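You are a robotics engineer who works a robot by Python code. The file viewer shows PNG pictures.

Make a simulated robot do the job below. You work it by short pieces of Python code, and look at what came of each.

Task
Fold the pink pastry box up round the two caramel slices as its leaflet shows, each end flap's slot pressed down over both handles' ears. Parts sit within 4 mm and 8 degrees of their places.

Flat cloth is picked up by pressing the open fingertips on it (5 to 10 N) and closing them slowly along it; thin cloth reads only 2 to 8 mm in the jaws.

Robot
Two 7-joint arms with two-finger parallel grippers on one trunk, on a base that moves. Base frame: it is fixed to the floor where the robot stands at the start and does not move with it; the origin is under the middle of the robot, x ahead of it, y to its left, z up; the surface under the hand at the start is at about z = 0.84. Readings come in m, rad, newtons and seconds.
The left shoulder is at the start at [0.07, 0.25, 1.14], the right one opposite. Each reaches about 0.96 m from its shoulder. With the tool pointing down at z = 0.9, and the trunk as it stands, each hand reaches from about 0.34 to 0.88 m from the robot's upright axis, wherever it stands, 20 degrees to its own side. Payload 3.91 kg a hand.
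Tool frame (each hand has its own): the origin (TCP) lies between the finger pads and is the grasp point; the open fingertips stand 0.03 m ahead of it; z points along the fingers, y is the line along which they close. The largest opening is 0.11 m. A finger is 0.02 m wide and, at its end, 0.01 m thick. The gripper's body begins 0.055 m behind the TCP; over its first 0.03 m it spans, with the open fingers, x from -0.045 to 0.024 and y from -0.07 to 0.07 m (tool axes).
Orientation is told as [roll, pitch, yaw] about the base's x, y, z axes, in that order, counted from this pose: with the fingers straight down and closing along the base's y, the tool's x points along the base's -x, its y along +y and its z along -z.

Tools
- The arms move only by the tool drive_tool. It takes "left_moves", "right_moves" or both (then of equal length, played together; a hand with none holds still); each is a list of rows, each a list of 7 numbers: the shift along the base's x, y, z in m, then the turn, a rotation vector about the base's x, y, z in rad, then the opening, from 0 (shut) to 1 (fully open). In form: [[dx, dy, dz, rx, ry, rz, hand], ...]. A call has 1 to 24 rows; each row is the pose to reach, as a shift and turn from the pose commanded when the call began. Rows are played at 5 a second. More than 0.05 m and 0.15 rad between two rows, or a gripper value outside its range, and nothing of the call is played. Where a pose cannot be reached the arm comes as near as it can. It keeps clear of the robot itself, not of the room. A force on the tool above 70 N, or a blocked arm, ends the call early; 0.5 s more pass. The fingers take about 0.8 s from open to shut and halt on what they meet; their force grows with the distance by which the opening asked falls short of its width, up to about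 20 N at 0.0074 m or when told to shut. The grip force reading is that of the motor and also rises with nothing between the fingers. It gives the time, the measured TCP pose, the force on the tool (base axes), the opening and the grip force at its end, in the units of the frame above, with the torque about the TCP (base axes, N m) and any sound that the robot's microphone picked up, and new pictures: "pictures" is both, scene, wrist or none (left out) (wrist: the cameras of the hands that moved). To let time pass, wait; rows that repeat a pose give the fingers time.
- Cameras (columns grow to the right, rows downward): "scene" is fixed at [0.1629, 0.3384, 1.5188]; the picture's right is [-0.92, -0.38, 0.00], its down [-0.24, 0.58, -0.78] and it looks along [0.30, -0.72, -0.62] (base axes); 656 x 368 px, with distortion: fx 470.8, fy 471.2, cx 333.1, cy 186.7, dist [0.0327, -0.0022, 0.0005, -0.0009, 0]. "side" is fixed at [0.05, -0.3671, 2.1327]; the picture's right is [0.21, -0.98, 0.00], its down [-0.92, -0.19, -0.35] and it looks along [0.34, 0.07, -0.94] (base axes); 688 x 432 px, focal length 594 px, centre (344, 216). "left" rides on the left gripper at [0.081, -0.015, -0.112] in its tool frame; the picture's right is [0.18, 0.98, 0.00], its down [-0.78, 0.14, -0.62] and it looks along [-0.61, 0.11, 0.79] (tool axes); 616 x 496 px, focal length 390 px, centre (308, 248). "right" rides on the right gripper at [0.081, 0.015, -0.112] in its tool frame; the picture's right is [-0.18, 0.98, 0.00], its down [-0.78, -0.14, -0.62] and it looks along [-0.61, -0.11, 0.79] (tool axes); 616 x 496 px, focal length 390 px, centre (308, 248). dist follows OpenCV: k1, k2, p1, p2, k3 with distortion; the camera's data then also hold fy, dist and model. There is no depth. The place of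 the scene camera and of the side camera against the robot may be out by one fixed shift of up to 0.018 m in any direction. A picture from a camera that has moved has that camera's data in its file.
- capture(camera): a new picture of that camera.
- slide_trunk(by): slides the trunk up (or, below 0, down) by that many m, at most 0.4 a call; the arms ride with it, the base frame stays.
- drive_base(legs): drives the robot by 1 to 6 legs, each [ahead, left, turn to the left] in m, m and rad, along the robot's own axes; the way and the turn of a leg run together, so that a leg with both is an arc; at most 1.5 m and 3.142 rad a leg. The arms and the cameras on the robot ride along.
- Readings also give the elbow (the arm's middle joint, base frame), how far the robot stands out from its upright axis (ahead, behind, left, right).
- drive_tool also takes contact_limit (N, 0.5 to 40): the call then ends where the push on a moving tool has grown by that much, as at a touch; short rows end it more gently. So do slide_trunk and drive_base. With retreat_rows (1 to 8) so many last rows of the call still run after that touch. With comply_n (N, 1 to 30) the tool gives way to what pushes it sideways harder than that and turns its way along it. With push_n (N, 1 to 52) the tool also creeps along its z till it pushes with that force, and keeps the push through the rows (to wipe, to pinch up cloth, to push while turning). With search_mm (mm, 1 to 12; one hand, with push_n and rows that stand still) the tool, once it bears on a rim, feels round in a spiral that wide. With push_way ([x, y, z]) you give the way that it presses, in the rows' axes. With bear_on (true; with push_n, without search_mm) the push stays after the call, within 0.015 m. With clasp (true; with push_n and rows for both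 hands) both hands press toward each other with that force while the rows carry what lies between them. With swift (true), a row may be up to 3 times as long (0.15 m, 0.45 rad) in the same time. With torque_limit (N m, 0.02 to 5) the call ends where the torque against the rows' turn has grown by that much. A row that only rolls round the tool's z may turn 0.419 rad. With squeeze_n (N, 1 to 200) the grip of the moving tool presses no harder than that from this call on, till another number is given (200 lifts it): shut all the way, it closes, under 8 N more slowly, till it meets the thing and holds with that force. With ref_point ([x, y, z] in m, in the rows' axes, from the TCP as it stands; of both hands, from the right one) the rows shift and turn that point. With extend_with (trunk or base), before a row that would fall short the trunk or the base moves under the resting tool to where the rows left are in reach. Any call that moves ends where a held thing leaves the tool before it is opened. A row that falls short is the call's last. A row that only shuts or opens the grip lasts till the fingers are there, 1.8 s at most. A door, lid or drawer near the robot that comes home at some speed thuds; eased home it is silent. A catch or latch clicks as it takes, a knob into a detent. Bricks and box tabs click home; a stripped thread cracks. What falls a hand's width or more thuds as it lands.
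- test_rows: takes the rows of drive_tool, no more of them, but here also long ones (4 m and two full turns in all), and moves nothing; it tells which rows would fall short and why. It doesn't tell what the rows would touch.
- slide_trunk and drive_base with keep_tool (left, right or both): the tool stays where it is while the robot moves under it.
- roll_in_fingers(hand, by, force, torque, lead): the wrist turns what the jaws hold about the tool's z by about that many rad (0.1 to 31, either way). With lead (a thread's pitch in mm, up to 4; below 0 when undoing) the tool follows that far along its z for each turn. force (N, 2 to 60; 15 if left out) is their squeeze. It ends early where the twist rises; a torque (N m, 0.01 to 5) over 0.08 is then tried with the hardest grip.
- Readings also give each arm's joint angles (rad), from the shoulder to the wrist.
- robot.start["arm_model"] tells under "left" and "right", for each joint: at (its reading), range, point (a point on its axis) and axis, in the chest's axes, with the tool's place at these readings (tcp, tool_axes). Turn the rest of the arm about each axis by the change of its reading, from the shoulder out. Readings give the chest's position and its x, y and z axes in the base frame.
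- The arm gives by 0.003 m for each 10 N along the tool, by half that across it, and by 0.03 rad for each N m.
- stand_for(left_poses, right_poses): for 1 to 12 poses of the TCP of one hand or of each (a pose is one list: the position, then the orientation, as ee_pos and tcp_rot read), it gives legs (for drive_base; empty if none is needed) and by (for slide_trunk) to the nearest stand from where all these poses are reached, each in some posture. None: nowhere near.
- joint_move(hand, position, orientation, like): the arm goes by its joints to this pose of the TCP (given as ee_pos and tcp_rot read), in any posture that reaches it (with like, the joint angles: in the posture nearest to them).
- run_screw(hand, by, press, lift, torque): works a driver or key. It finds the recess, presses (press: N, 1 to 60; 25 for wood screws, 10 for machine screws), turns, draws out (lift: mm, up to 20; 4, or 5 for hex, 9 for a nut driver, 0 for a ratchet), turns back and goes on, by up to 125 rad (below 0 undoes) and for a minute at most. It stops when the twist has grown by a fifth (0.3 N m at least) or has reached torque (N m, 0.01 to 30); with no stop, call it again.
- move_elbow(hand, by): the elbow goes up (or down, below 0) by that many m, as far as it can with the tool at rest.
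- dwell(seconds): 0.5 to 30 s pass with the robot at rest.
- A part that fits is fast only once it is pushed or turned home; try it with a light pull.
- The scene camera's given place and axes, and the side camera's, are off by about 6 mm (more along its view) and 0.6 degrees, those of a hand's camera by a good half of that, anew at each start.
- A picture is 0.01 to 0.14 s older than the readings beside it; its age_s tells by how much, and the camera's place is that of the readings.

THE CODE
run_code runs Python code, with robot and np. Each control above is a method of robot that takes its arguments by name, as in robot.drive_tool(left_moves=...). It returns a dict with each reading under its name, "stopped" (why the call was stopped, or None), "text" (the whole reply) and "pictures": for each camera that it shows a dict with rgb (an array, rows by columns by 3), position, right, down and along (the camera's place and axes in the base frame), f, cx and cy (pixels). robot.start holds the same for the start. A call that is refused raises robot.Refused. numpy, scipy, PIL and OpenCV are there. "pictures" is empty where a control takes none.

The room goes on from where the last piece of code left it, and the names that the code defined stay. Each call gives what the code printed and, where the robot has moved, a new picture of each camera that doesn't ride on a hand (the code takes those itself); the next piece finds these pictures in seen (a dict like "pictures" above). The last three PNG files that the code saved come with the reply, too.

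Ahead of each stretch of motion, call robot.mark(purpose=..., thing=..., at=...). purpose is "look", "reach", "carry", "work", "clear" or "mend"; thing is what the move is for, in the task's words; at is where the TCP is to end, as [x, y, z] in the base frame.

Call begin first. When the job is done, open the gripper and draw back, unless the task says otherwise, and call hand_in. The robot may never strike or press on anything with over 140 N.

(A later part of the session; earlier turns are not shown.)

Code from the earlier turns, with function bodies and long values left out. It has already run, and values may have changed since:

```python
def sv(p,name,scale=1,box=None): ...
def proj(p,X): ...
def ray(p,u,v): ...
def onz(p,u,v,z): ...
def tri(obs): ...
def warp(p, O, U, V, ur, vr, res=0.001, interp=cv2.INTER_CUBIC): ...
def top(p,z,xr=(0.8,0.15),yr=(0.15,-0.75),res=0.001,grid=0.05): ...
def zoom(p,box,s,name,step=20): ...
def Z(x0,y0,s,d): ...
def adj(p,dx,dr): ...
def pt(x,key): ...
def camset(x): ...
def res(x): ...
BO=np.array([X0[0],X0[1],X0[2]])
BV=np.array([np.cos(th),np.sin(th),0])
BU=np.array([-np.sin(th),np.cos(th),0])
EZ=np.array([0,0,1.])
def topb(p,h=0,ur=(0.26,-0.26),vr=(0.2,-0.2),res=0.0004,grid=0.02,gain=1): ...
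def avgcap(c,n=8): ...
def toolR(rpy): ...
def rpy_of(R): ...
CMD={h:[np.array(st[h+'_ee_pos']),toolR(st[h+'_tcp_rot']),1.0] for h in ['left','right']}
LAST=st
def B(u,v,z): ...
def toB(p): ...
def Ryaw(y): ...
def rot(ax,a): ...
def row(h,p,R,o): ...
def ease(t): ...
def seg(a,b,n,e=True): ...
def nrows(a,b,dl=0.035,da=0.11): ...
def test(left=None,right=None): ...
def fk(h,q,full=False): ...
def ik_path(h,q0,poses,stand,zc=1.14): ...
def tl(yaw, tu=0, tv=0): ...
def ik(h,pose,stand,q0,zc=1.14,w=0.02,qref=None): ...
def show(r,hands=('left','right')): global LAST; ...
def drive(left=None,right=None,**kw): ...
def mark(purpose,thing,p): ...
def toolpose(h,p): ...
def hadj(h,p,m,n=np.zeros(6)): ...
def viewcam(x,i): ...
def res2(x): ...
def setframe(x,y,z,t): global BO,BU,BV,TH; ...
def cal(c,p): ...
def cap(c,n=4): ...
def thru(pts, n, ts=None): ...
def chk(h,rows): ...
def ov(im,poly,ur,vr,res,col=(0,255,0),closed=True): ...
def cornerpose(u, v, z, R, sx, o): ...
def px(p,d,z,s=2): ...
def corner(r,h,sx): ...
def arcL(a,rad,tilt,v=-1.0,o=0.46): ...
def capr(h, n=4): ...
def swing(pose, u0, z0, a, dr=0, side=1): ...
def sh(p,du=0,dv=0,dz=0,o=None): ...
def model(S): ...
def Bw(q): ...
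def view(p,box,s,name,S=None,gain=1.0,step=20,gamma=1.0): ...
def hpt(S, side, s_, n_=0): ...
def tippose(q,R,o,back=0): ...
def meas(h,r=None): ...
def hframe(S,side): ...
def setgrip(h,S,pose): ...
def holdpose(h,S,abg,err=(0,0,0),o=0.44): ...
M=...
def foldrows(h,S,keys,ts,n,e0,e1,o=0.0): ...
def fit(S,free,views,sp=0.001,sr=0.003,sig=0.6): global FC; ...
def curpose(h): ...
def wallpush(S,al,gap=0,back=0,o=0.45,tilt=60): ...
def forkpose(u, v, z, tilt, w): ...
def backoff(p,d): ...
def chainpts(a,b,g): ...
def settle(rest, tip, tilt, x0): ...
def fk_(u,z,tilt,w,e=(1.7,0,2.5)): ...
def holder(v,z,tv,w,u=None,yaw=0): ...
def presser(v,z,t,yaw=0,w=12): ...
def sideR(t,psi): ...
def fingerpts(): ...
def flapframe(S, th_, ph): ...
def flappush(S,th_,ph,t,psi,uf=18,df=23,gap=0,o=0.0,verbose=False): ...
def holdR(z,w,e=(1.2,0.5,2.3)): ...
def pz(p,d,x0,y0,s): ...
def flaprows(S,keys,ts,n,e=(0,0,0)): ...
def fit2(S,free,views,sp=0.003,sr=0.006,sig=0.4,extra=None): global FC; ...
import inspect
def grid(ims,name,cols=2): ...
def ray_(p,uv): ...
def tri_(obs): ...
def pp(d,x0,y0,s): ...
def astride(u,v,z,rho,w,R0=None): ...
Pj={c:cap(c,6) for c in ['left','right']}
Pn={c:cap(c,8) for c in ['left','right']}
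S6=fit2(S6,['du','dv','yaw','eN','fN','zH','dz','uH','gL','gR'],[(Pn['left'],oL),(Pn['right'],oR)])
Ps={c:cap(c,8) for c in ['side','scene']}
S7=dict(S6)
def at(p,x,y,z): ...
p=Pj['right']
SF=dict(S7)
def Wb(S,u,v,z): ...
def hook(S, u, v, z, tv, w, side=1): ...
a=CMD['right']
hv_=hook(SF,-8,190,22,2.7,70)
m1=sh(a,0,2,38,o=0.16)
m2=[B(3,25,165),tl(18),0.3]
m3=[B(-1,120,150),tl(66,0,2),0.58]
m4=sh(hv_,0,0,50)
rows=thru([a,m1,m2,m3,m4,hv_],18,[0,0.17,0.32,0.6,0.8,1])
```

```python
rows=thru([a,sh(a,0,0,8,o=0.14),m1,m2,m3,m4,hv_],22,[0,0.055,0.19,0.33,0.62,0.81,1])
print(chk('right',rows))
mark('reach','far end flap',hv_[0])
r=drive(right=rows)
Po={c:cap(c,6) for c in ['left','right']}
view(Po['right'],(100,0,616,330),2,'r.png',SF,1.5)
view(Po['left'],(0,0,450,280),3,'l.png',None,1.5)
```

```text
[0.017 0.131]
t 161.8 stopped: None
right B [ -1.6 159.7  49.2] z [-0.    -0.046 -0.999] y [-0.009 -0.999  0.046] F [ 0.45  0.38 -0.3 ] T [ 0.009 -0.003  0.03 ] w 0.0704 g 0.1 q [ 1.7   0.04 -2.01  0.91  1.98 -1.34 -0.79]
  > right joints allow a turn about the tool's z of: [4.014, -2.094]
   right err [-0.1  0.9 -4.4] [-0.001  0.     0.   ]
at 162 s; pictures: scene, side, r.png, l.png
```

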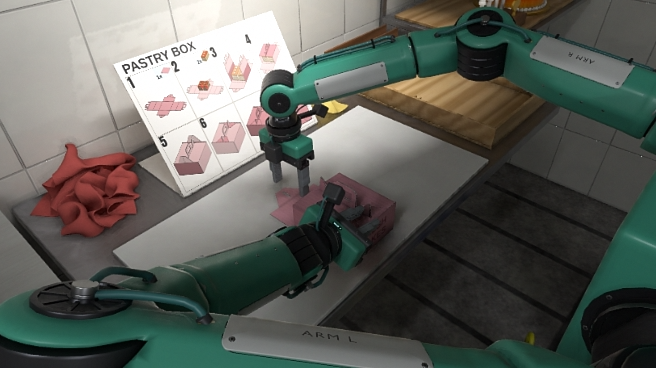

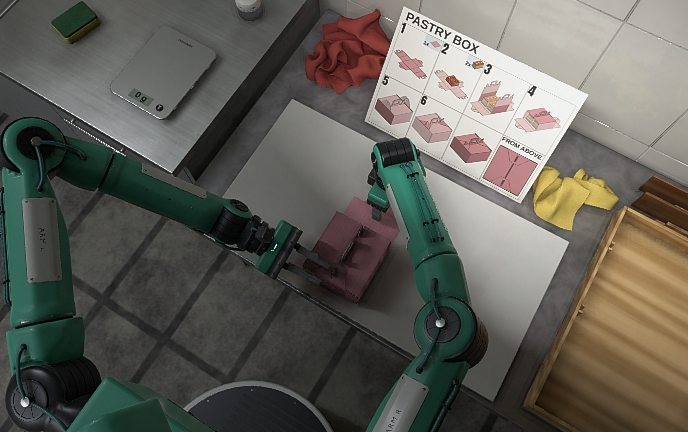

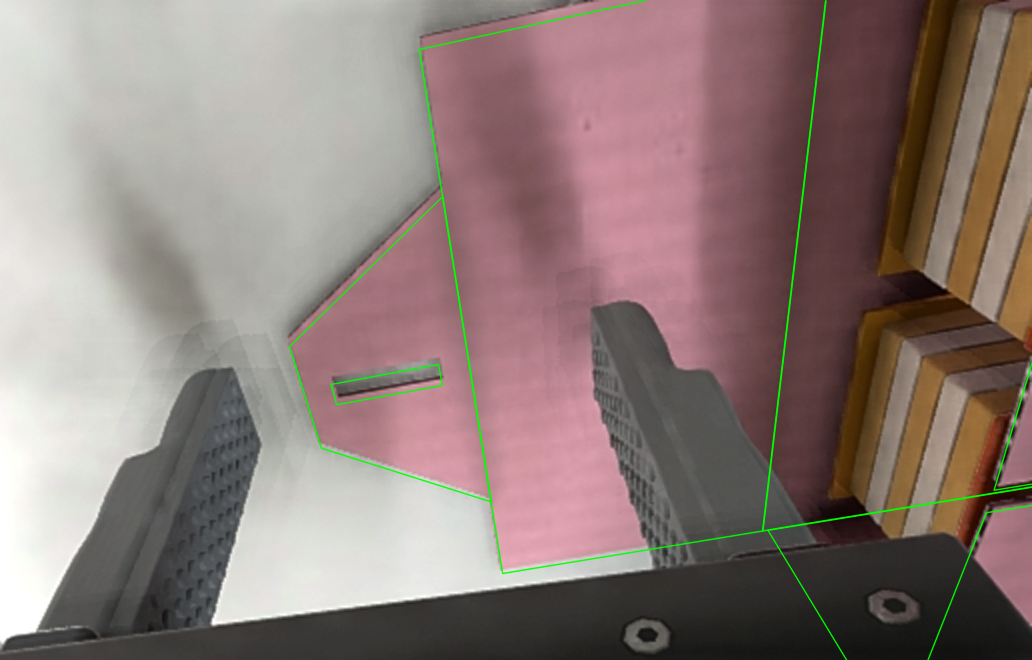

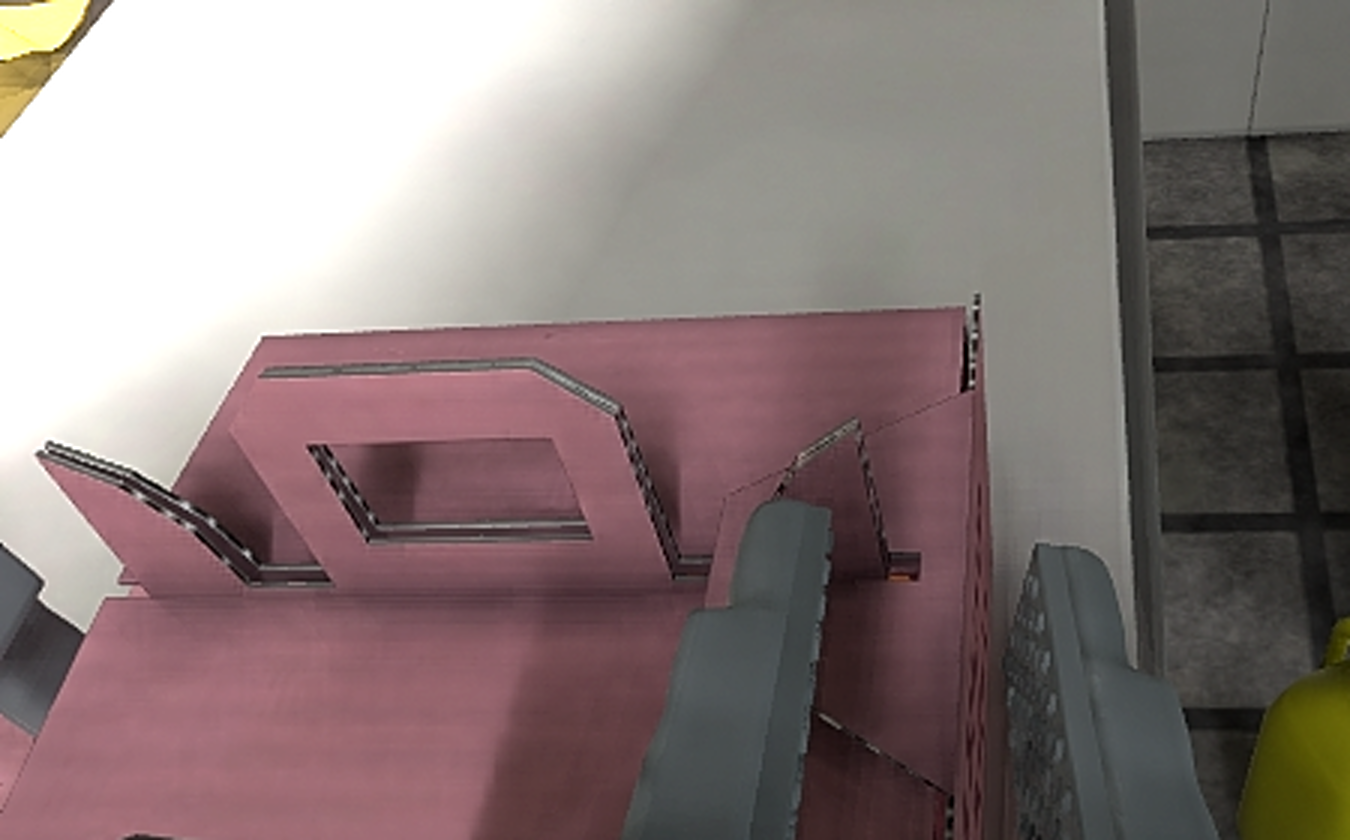

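```python
oR=pp({('ft',-1,1):(289,338),('ft',1,1):(320,445),('fb',-1,1):(440,187),('ew',-1,1):(421,37),('ew',1,1):(501,570),('fb',1,1):(488,498),('s1',-1,1):(332,378),('s0',-1,1):(439,359)},100,0,2)
p=Po['right']
for k,uv in oR.items(): print(k,at(p,*uv,0).round(1),model(SF)[0][k].round(1))
Rm=toolR(LAST['right_tcp_rot']);T=np.array(LAST['right_ee_pos'])
for sx in (1,-1):
    for sy in (-1,1):
        X=T+Rm@np.array([sx*0.0094,sy*LAST['right_grip_width']/2,0.0297]);print(sx,sy,toB(X).round(1),((proj(p,X)-[100,0]+0.5)*2).round(0))
view(p,(440,0,616,290),5,'r.png',None,1.6)
view(p,(180,140,340,260),7,'a.png',None,1.5)
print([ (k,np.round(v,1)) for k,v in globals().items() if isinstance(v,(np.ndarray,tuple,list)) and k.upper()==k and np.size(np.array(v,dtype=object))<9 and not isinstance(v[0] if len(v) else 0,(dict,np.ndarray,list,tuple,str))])
```

```text
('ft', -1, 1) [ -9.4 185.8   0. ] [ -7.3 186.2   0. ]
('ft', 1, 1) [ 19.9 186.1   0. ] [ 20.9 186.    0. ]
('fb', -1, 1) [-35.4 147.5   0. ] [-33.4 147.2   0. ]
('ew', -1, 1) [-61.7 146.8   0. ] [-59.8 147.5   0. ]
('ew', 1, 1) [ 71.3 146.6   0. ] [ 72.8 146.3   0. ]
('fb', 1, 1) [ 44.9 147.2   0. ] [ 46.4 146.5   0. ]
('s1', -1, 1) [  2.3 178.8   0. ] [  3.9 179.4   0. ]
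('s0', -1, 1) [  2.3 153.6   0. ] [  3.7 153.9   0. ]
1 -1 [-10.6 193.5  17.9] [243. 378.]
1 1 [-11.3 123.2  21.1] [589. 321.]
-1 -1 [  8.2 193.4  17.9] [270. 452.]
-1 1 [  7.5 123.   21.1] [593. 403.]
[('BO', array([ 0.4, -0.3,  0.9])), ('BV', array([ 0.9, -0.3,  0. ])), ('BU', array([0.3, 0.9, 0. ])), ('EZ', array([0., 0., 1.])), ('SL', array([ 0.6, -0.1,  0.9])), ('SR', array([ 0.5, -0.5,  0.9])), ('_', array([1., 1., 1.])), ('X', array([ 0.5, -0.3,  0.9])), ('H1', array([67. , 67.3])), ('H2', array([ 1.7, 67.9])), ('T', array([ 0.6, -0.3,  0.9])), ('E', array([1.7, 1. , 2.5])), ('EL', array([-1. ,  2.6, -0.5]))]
at 162 s; pictures: r.png, a.png
```

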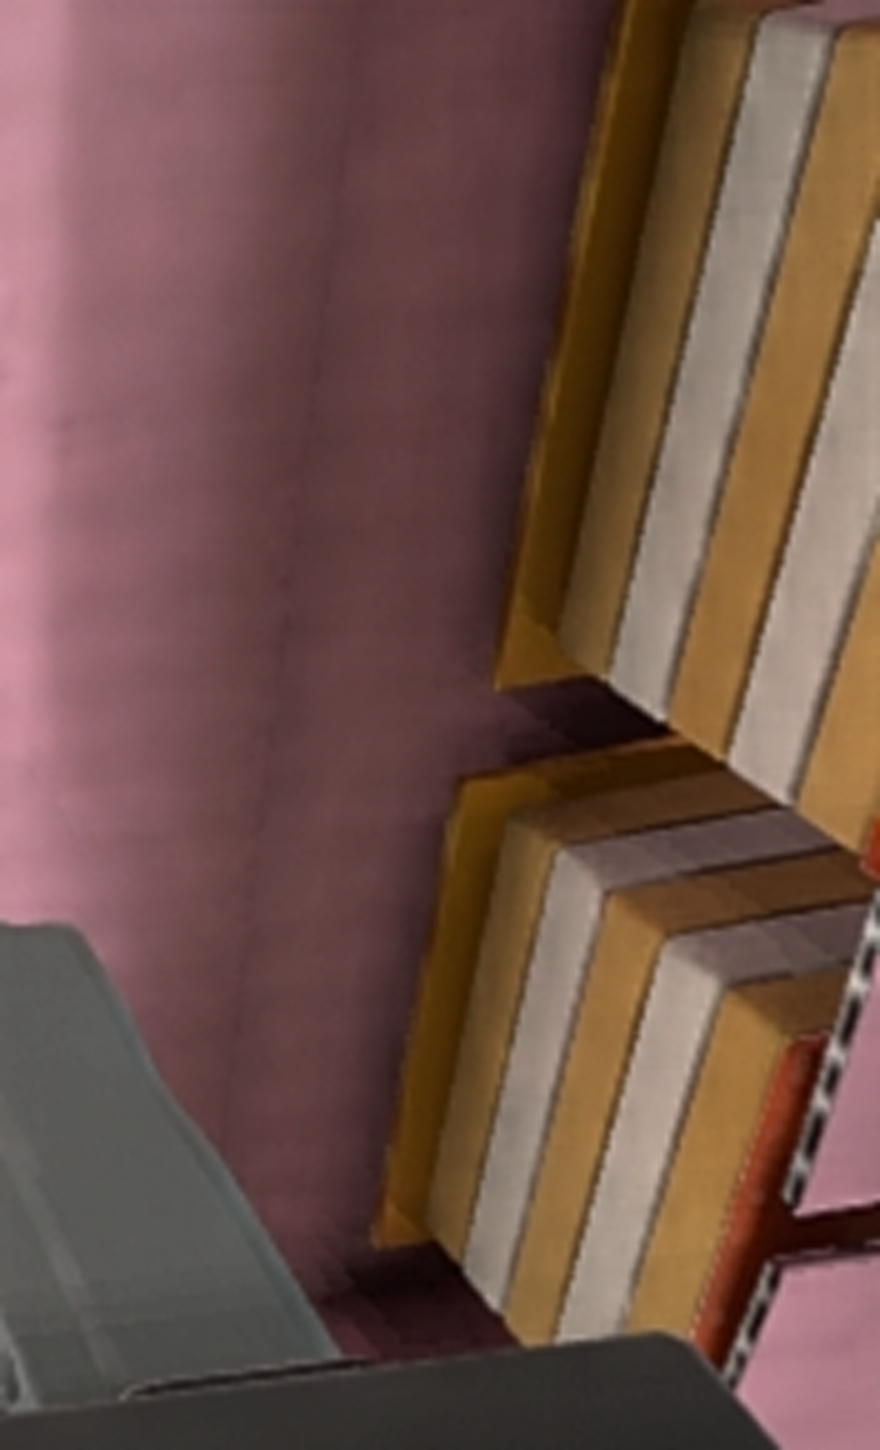

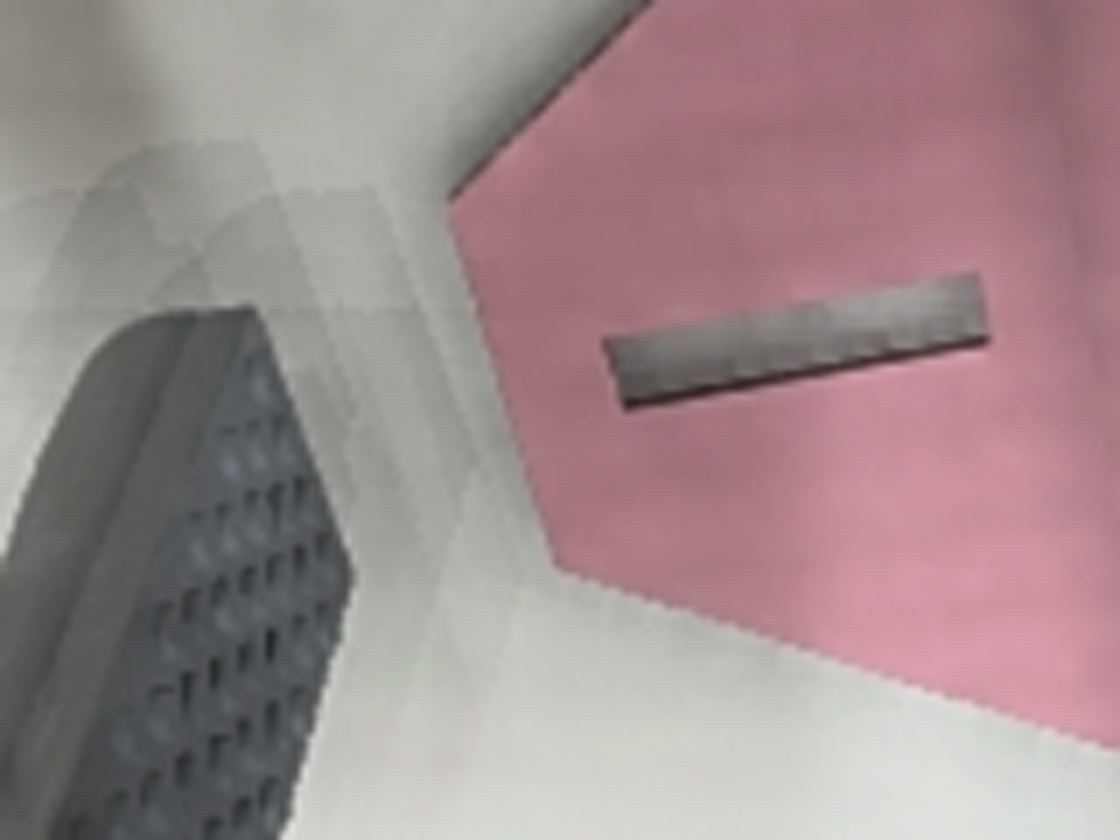

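```python
for xy in ((539.4,137.6),(531.6,156),(514.4,249),(563,0)):
    q=at(p,xy[0]-.5,xy[1]-.5,1.5);print((q-[3.5+(q[1]-2)*0.009,2.0,0]).round(1))
a=CMD['right']
rows=[sh(a,0,-1.5,-5),sh(a,0,-3,-10),sh(a,0,-3.5,-14)]+[sh(a,0,-3.5,-d) for d in (16,17.5,19,20.5,22,23.5)]
mark('reach','far end flap',rows[-4][0])
r=drive(right=rows,contact_limit=2.5)
Pp={c:cap(c,6) for c in ['right']}
view(Pp['right'],(160,110,440,280),4,'r.png',None,1.5)
Rm=toolR(r['right_tcp_rot']);T=np.array(r['right_ee_pos'])
print([toB(T+Rm@np.array([0,sy*r['right_grip_width']/2,0.030])).round(1) for sy in (-1,1)])
```

```text
[-3.8 54.3  1.5]
[ 4.5 56.1  1.5]
[58.5 55.8  1.5]
[-55.6  55.6   1.5]
t 163.8 stopped: stopped in row 8 (right hand): the force on the tool changed by as much as was asked; the commanded pose now lies on the row's line, as far along as the tool got
right B [ -2.9 156.3  30.8] z [-0.    -0.044 -0.999] y [-0.01  -0.999  0.044] F [ 0.79  0.15 -0.5 ] T [-0.076 -0.006  0.05 ] w 0.0704 g 0.0 q [ 1.67  0.05 -2.01  0.93  1.95 -1.31 -0.78]
  > right joints allow a turn about the tool's z of: [3.84, -2.094]
  > stopped in row 8 (right hand): the force on the tool changed by as much as was asked; the commanded pose now lies on the row's line, as far along as the tool got
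   right err [-1.5  1.1  0.7] [-0.003  0.     0.001]
[array([ -2.6, 190.2,  -0.7]), array([ -3.3, 119.8,   2.4])]
at 164 s; pictures: scene, side, r.png
```

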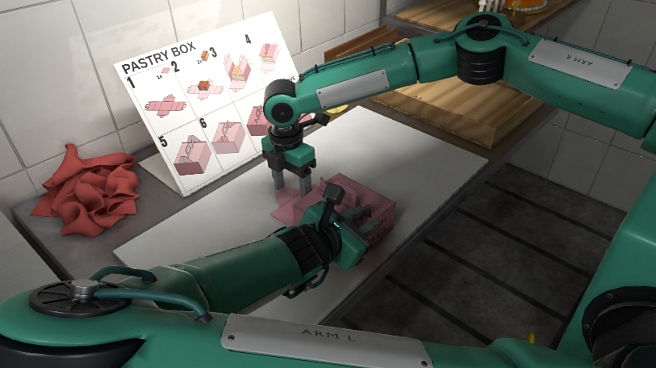

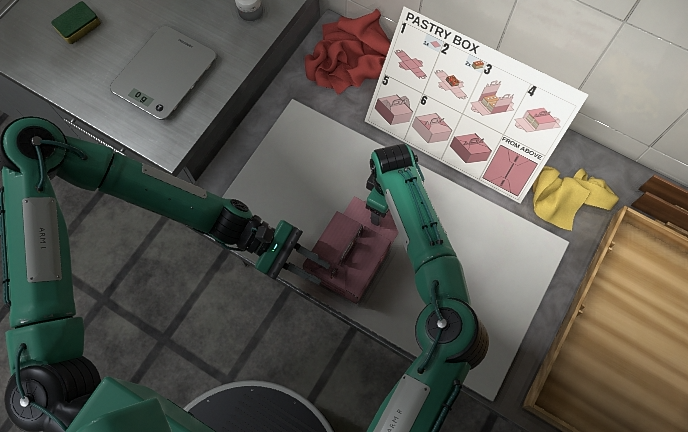

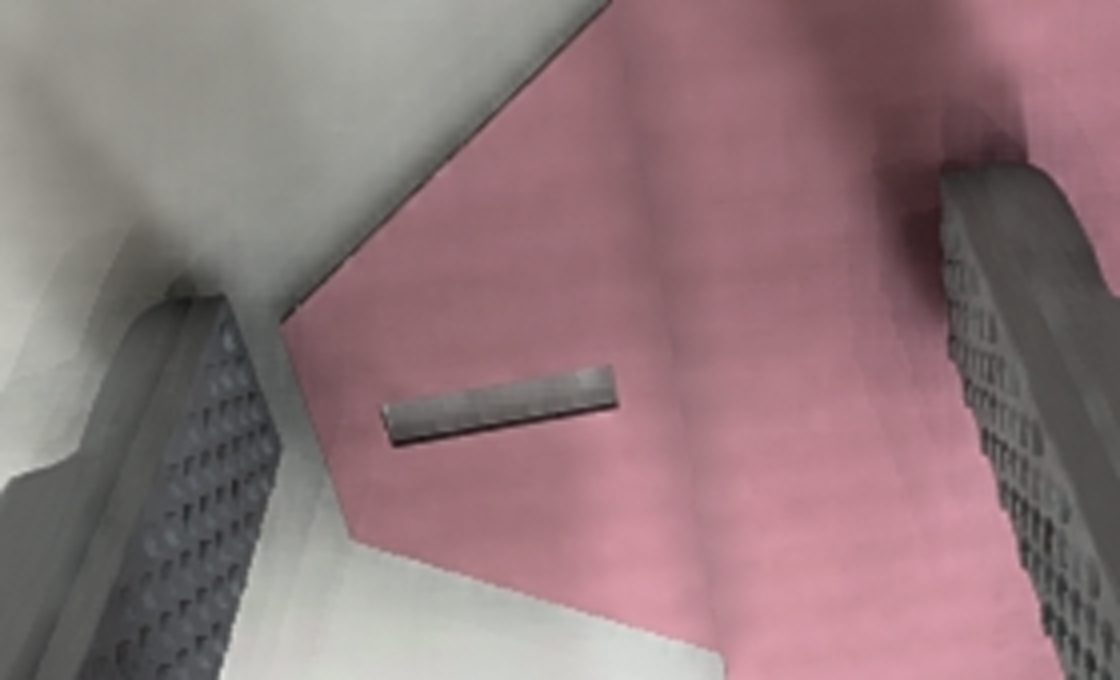

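```python
a=CMD['right']
path=[(-1.5,-0.6),(-3.5,-0.9),(-5.5,-0.9),(-7.0,-0.9),(-7.8,0)]
for ph,itf in ((2.5,2.8),(6,3.2),(10,3.5),(15,3.8),(21,4.1),(27,4.4),(33,4.7),(39,5),(45,5.3),(50,5.6),(53,5.8)):
    t=np.radians(ph);path.append((-5.4-39.2*(1-np.cos(t))-itf,39.2*np.sin(t)-max(0,ph-30)*0.08))
print(np.round(path,1))
rows=[sh(a,0.01*dv,dv,dz) for dv,dz in path]
mark('work','far end flap',rows[-1][0])
r=drive(right=rows)
Pp={c:cap(c,6) for c in ['right','left']}
view(Pp['right'],(100,0,616,330),2,'r.png',None,1.5)
view(Pp['left'],(0,0,450,280),3,'l.png',None,1.5)
```

```text
[[ -1.5  -0.6]
 [ -3.5  -0.9]
 [ -5.5  -0.9]
 [ -7.   -0.9]
 [ -7.8   0. ]
 [ -8.2   1.7]
 [ -8.8   4.1]
 [ -9.5   6.8]
 [-10.5  10.1]
 [-12.1  14. ]
 [-14.1  17.8]
 [-16.4  21.1]
 [-19.1  23.9]
 [-22.2  26.5]
 [-25.   28.4]
 [-26.8  29.5]]
t 167.5 stopped: None
right B [ -2.4 129.8  62. ] z [-0.    -0.047 -0.999] y [-0.009 -0.999  0.047] F [0.67 0.72 0.1 ] T [ 0.013  0.006 -0.04 ] w 0.0704 g 0.0 q [ 1.73  0.11 -1.99  1.09  1.94 -1.32 -0.69]
  > right joints allow a turn about the tool's z of: [3.84, -2.269]
   right err [0.8 0.3 1.7] [ 0.003 -0.    -0.001]
at 167 s; pictures: scene, side, r.png, l.png
```

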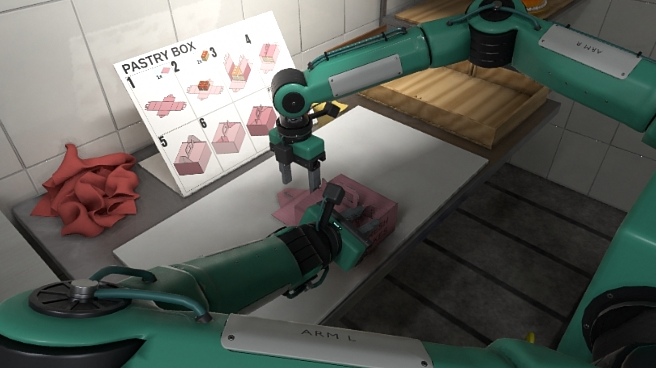

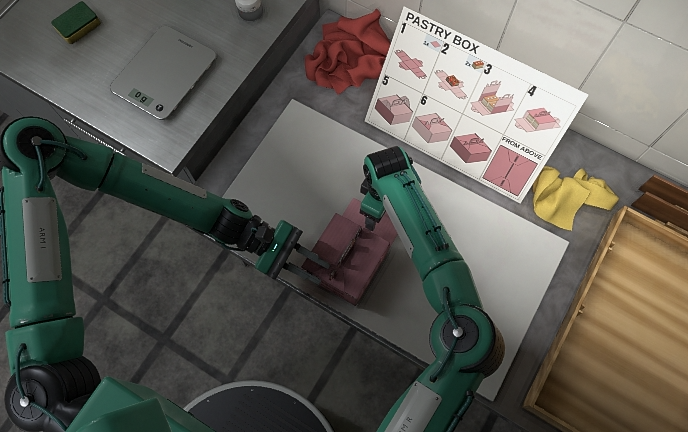

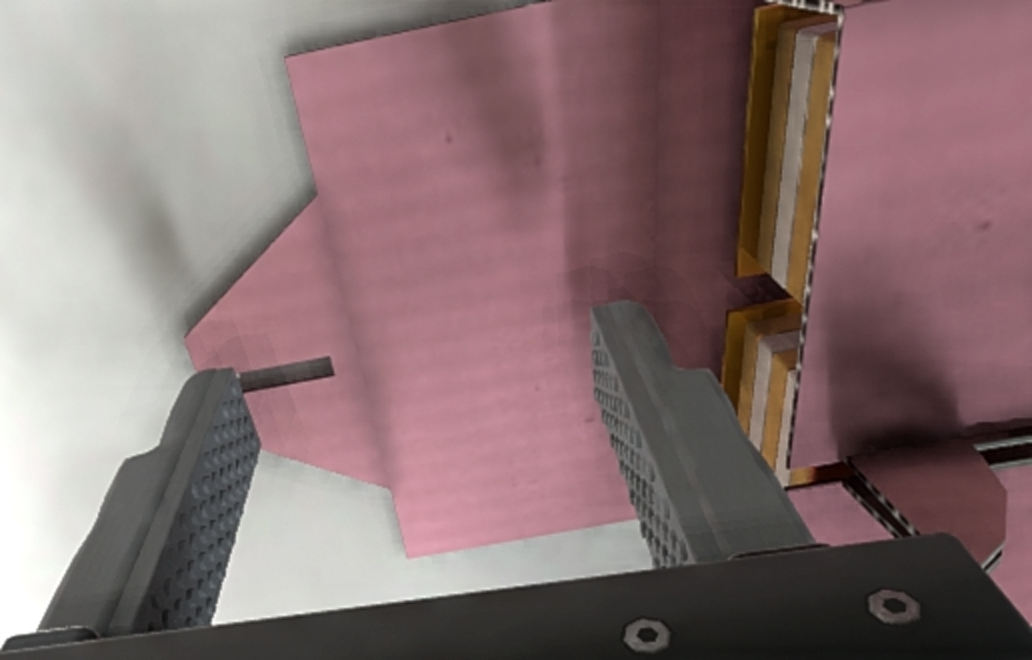

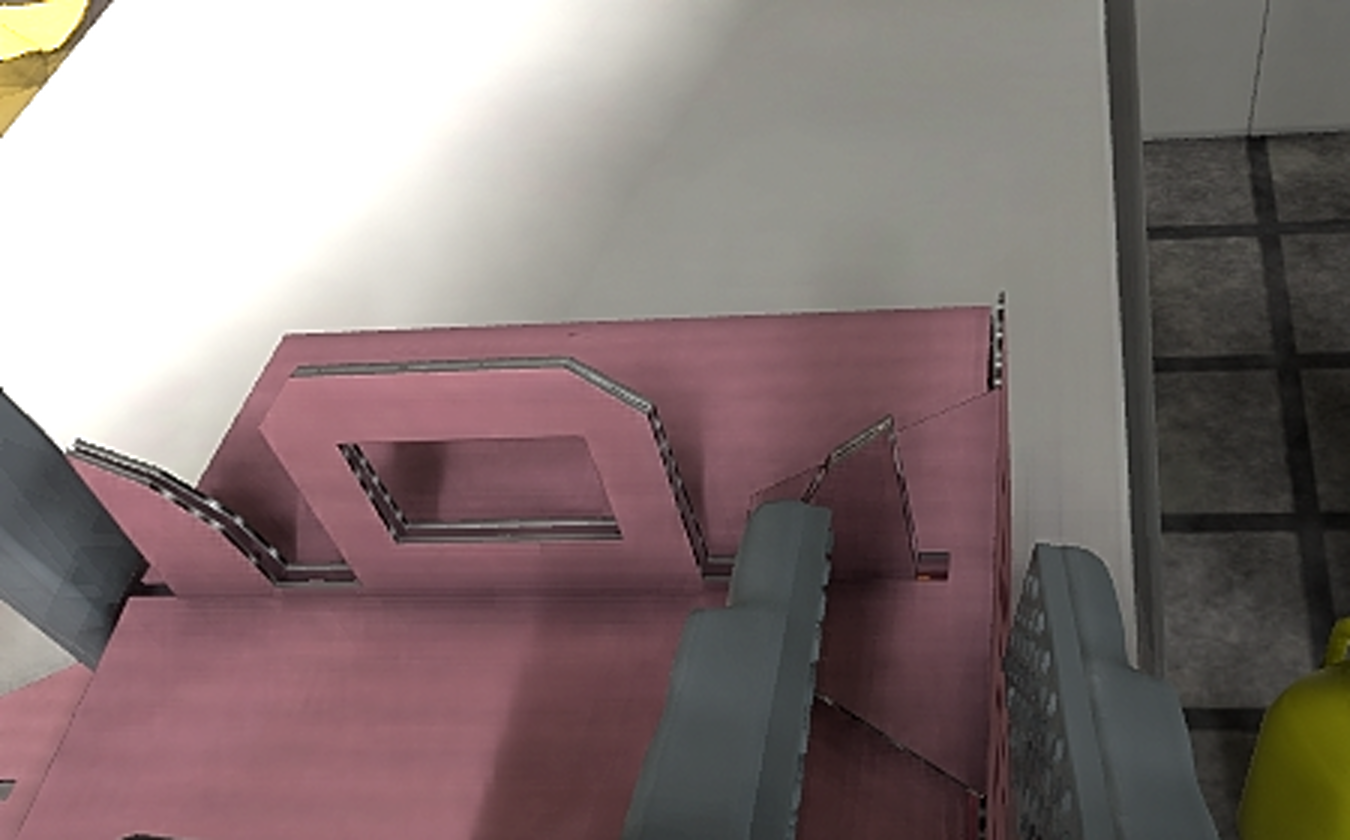

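```python
p=Pp['right']
oR=pp({('ft',-1,1):(185,338),('fb',-1,1):(317,195),('ew',-1,1):(286,57),('ew',1,1):(407,558),('fb',1,1):(391,488),('s0',-1,1):(329,357),('s0',1,1):(334,376)},100,0,2)
for k,uv in oR.items(): print(k,at(p,*uv,0).round(1),model(SF)[0][k].round(1))
view(p,(170,10,330,290),4,'r.png',None,1.5)
Ps={c:cap(c,12) for c in ['side','scene']}
view(Ps['scene'],(255,165,335,235),12,'c.png',None,1.2)
```

```text
('ft', -1, 1) [ -8.8 183.1   0. ] [ -7.3 186.2   0. ]
('fb', -1, 1) [-35.2 144.    0. ] [-33.4 147.2   0. ]
('ew', -1, 1) [-61.6 143.4   0. ] [-59.8 147.5   0. ]
('ew', 1, 1) [ 71.8 143.8   0. ] [ 72.8 146.3   0. ]
('fb', 1, 1) [ 45.2 143.5   0. ] [ 46.4 146.5   0. ]
('s0', -1, 1) [  2.8 150.7   0. ] [  3.7 153.9   0. ]
('s0', 1, 1) [  8.1 150.7   0. ] [  9.3 153.9   0. ]
at 167 s; pictures: r.png, c.png
```

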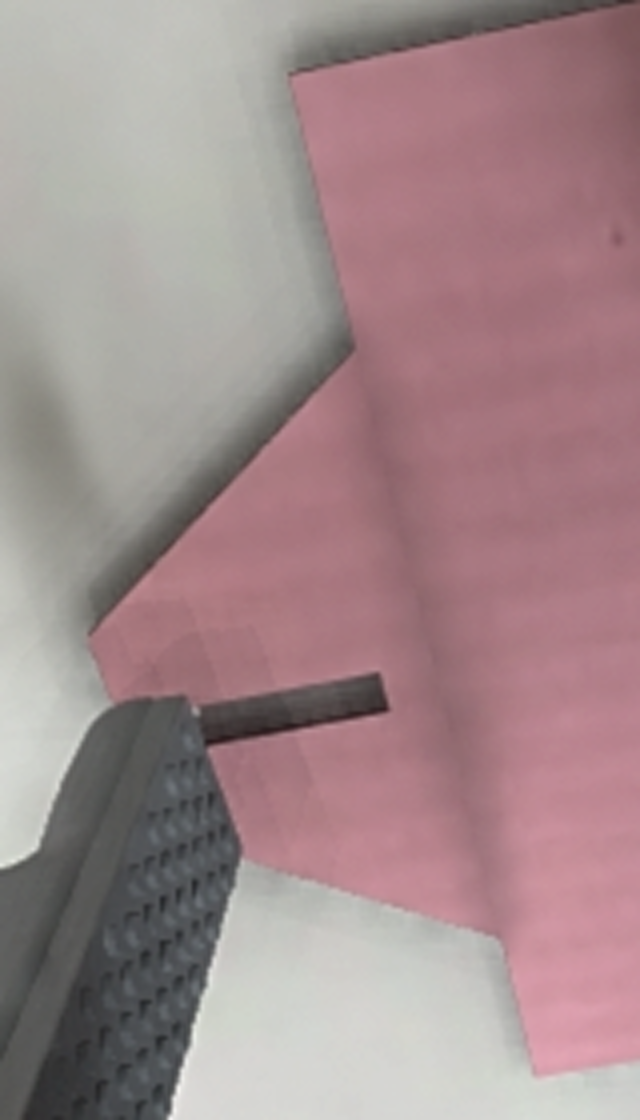

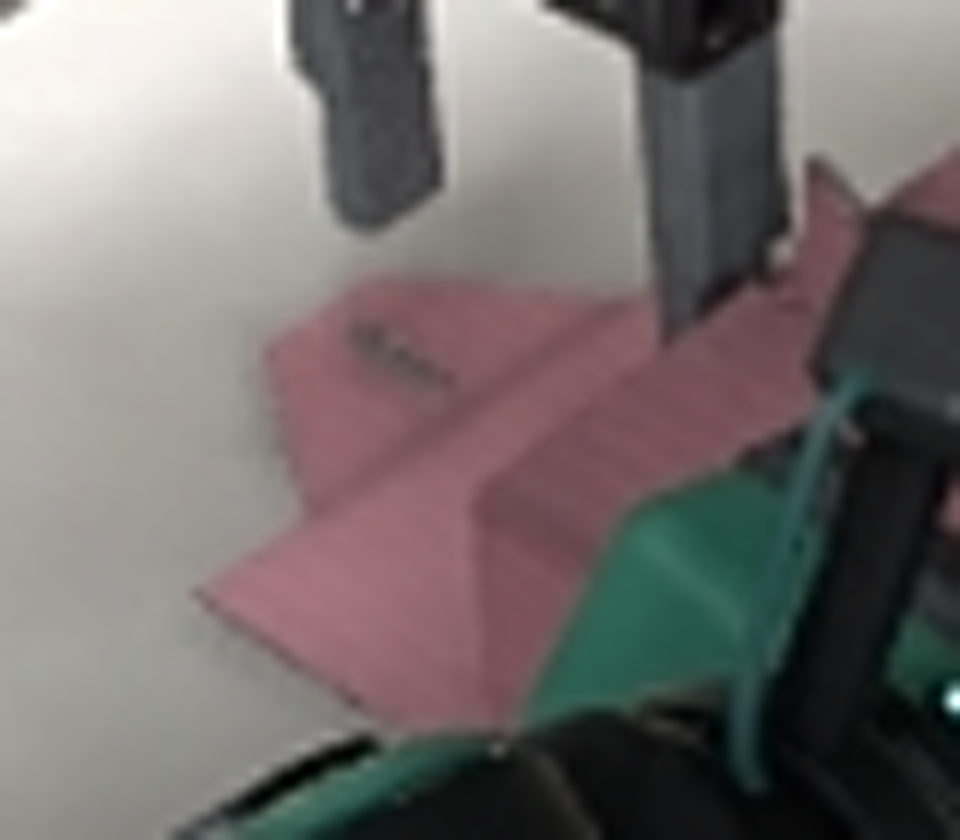

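```python
A0=[a[0].copy(),a[1].copy(),a[2]]
pl=CMD['left']
eL=astride(22.5,-51.2,77.3,25,26)
print('near corner',toB(eL[0]+eL[1]@np.array([-0.01,0.013,0.03])).round(1))
L=thru([pl,astride(22.5,-53.5,78.2,23,26),eL],9,[0,0.6,1])
Rr=thru([CMD['right'],sh(A0,0,-11,21),sh(A0,0,-4,8),sh(A0,0,-4,1.5),sh(A0,0,-5,-1.2),sh(A0,0,-10.8,-1.2)],14,[0,0.2,0.42,0.58,0.72,1])
print([toB(q[0]).round(1)[1:].tolist() for q in Rr])
mark('mend','far end flap',Rr[-1][0])
r=drive(left=L,right=Rr+[Rr[-1]]*2)
Pp={c:cap(c,6) for c in ['right','left']}
view(Pp['right'],(160,110,440,280),4,'r.png',None,1.5)
view(Pp['left'],(0,0,450,280),3,'l.png',None,1.5)
print(np.array(r['left_mean force'])@M,np.array(r['right_mean force'])@M)
```

```text
near corner [ 24. -75.  67.]
[[136.4, 57.6], [142.0, 54.5], [146.0, 51.0], [149.1, 46.8], [151.5, 42.3], [152.3, 38.4], [152.3, 35.1], [152.3, 32.5], [152.0, 30.6], [151.4, 29.6], [150.5, 29.6], [149.2, 29.6], [147.5, 29.6], [145.5, 29.6]]
t 170.7 stopped: None
left B [ 47.9 -70.7  90.8] z [-0.938  0.091 -0.334] y [ 0.052 -0.917 -0.396] F [-0.98  0.54  0.2 ] T [-0.022 -0.003  0.02 ] w 0.0259 g 0.2 q [ 1.84  0.76 -2.3   2.07 -2.38 -0.29  0.2 ]
right B [ -3.2 146.4  30.9] z [-0.    -0.038 -0.999] y [-0.007 -0.999  0.038] F [-0.93  2.85  2.9 ] T [-0.206 -0.046 -0.01 ] w 0.071 g 1.5 q [ 1.68  0.07 -2.01  0.99  1.94 -1.3  -0.74]
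  > left_mean force: [0.17, 0.35, 0.03]
  > right_mean force: [2.53, -0.29, 3.19]
  > left joints allow a turn about the tool's z of: [3.491, -3.142]
  > right joints allow a turn about the tool's z of: [3.84, -2.269]
   left err [-0.1 -1.2 -0.1] [-0.001 -0.004  0.006]
   right err [-0.3  0.9  1.3] [-0.006  0.    -0.003]
[0.3861 0.0482 0.03  ] [0.5405 2.4886 3.19  ]
at 171 s; pictures: scene, side, r.png, l.png
```

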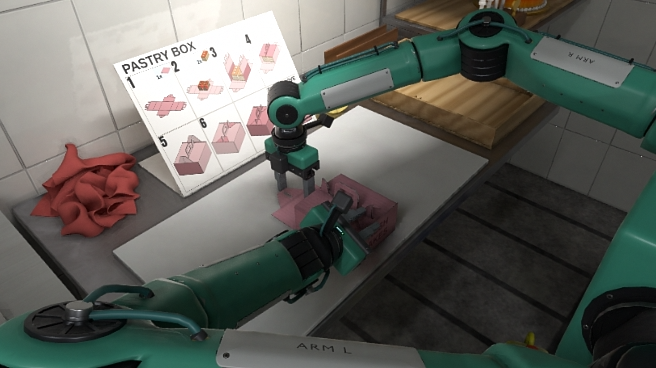

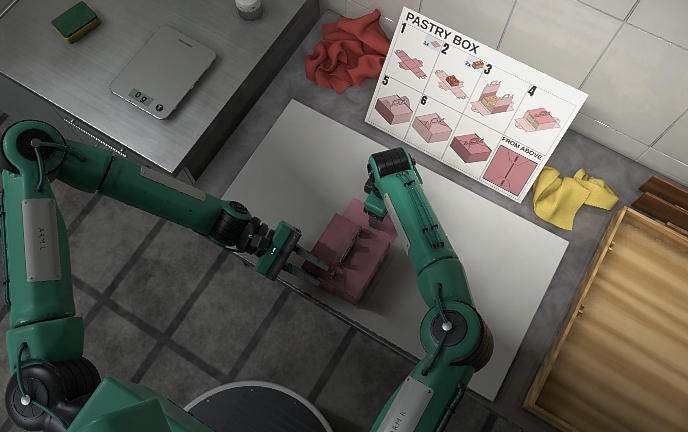

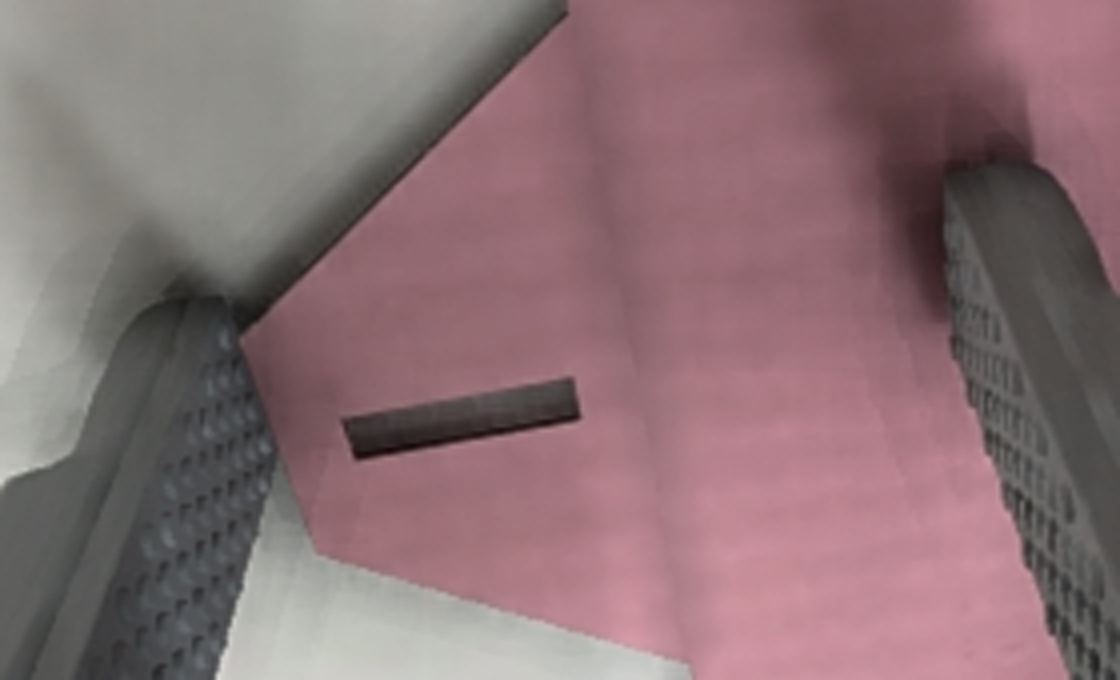

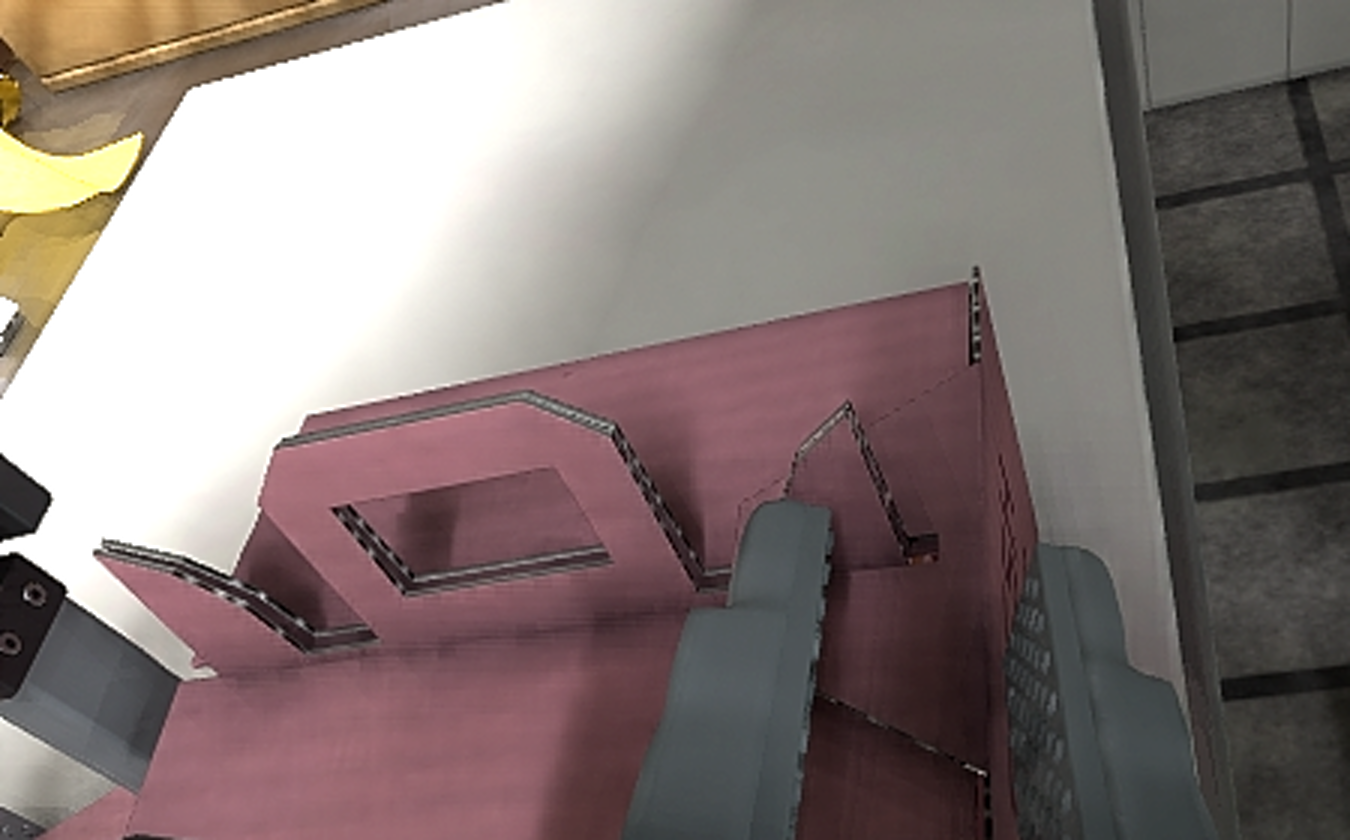

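```python
pl,pr=CMD['left'],CMD['right']
L=[sh(pl,0,d,0) for d in (1,2.2,3,3,3,3)];Rr=[sh(pr,0,-d,0.3*d) for d in (0.3,0.7,1,1,1,1)]
mark('work','far end flap',Rr[-1][0])
r=drive(left=L,right=Rr)
Pp={c:cap(c,6) for c in ['right','left']}
view(Pp['right'],(160,110,440,280),4,'r.png',None,1.5)
view(Pp['left'],(0,0,450,280),3,'l.png',None,1.5)
print(np.array(r['left_mean force'])@M,np.array(r['right_mean force'])@M)
```

```text
t 172.0 stopped: None
left B [ 47.5 -69.7  91.5] z [-0.938  0.083 -0.336] y [ 0.061 -0.916 -0.397] F [-0.42 -7.14  1.9 ] T [ 0.155 -0.042 -0.14 ] w 0.0271 g 2.6 q [ 1.86  0.74 -2.32  2.06 -2.39 -0.31  0.21]
right B [ -3.9 145.2  31. ] z [-0.    -0.038 -0.999] y [-0.007 -0.999  0.038] F [0.03 5.38 0.4 ] T [-0.164  0.014 -0.01 ] w 0.0715 g 3.2 q [ 1.68  0.07 -2.01  1.    1.94 -1.3  -0.74]
  > left_mean force: [-4.92, 2.72, 1.58]
  > right_mean force: [5.65, -1.4, 0.43]
  > left joints allow a turn about the tool's z of: [3.491, -3.142]
  > right joints allow a turn about the tool's z of: [3.84, -2.269]
   left err [-0.5 -3.1  0.6] [-0.002 -0.002 -0.003]
   right err [-1.   0.7  1.1] [-0.006  0.    -0.003]
[ 0.9901 -5.5339  1.58  ] [0.4947 5.7998 0.43  ]
at 172 s; pictures: scene, side, r.png, l.png
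```

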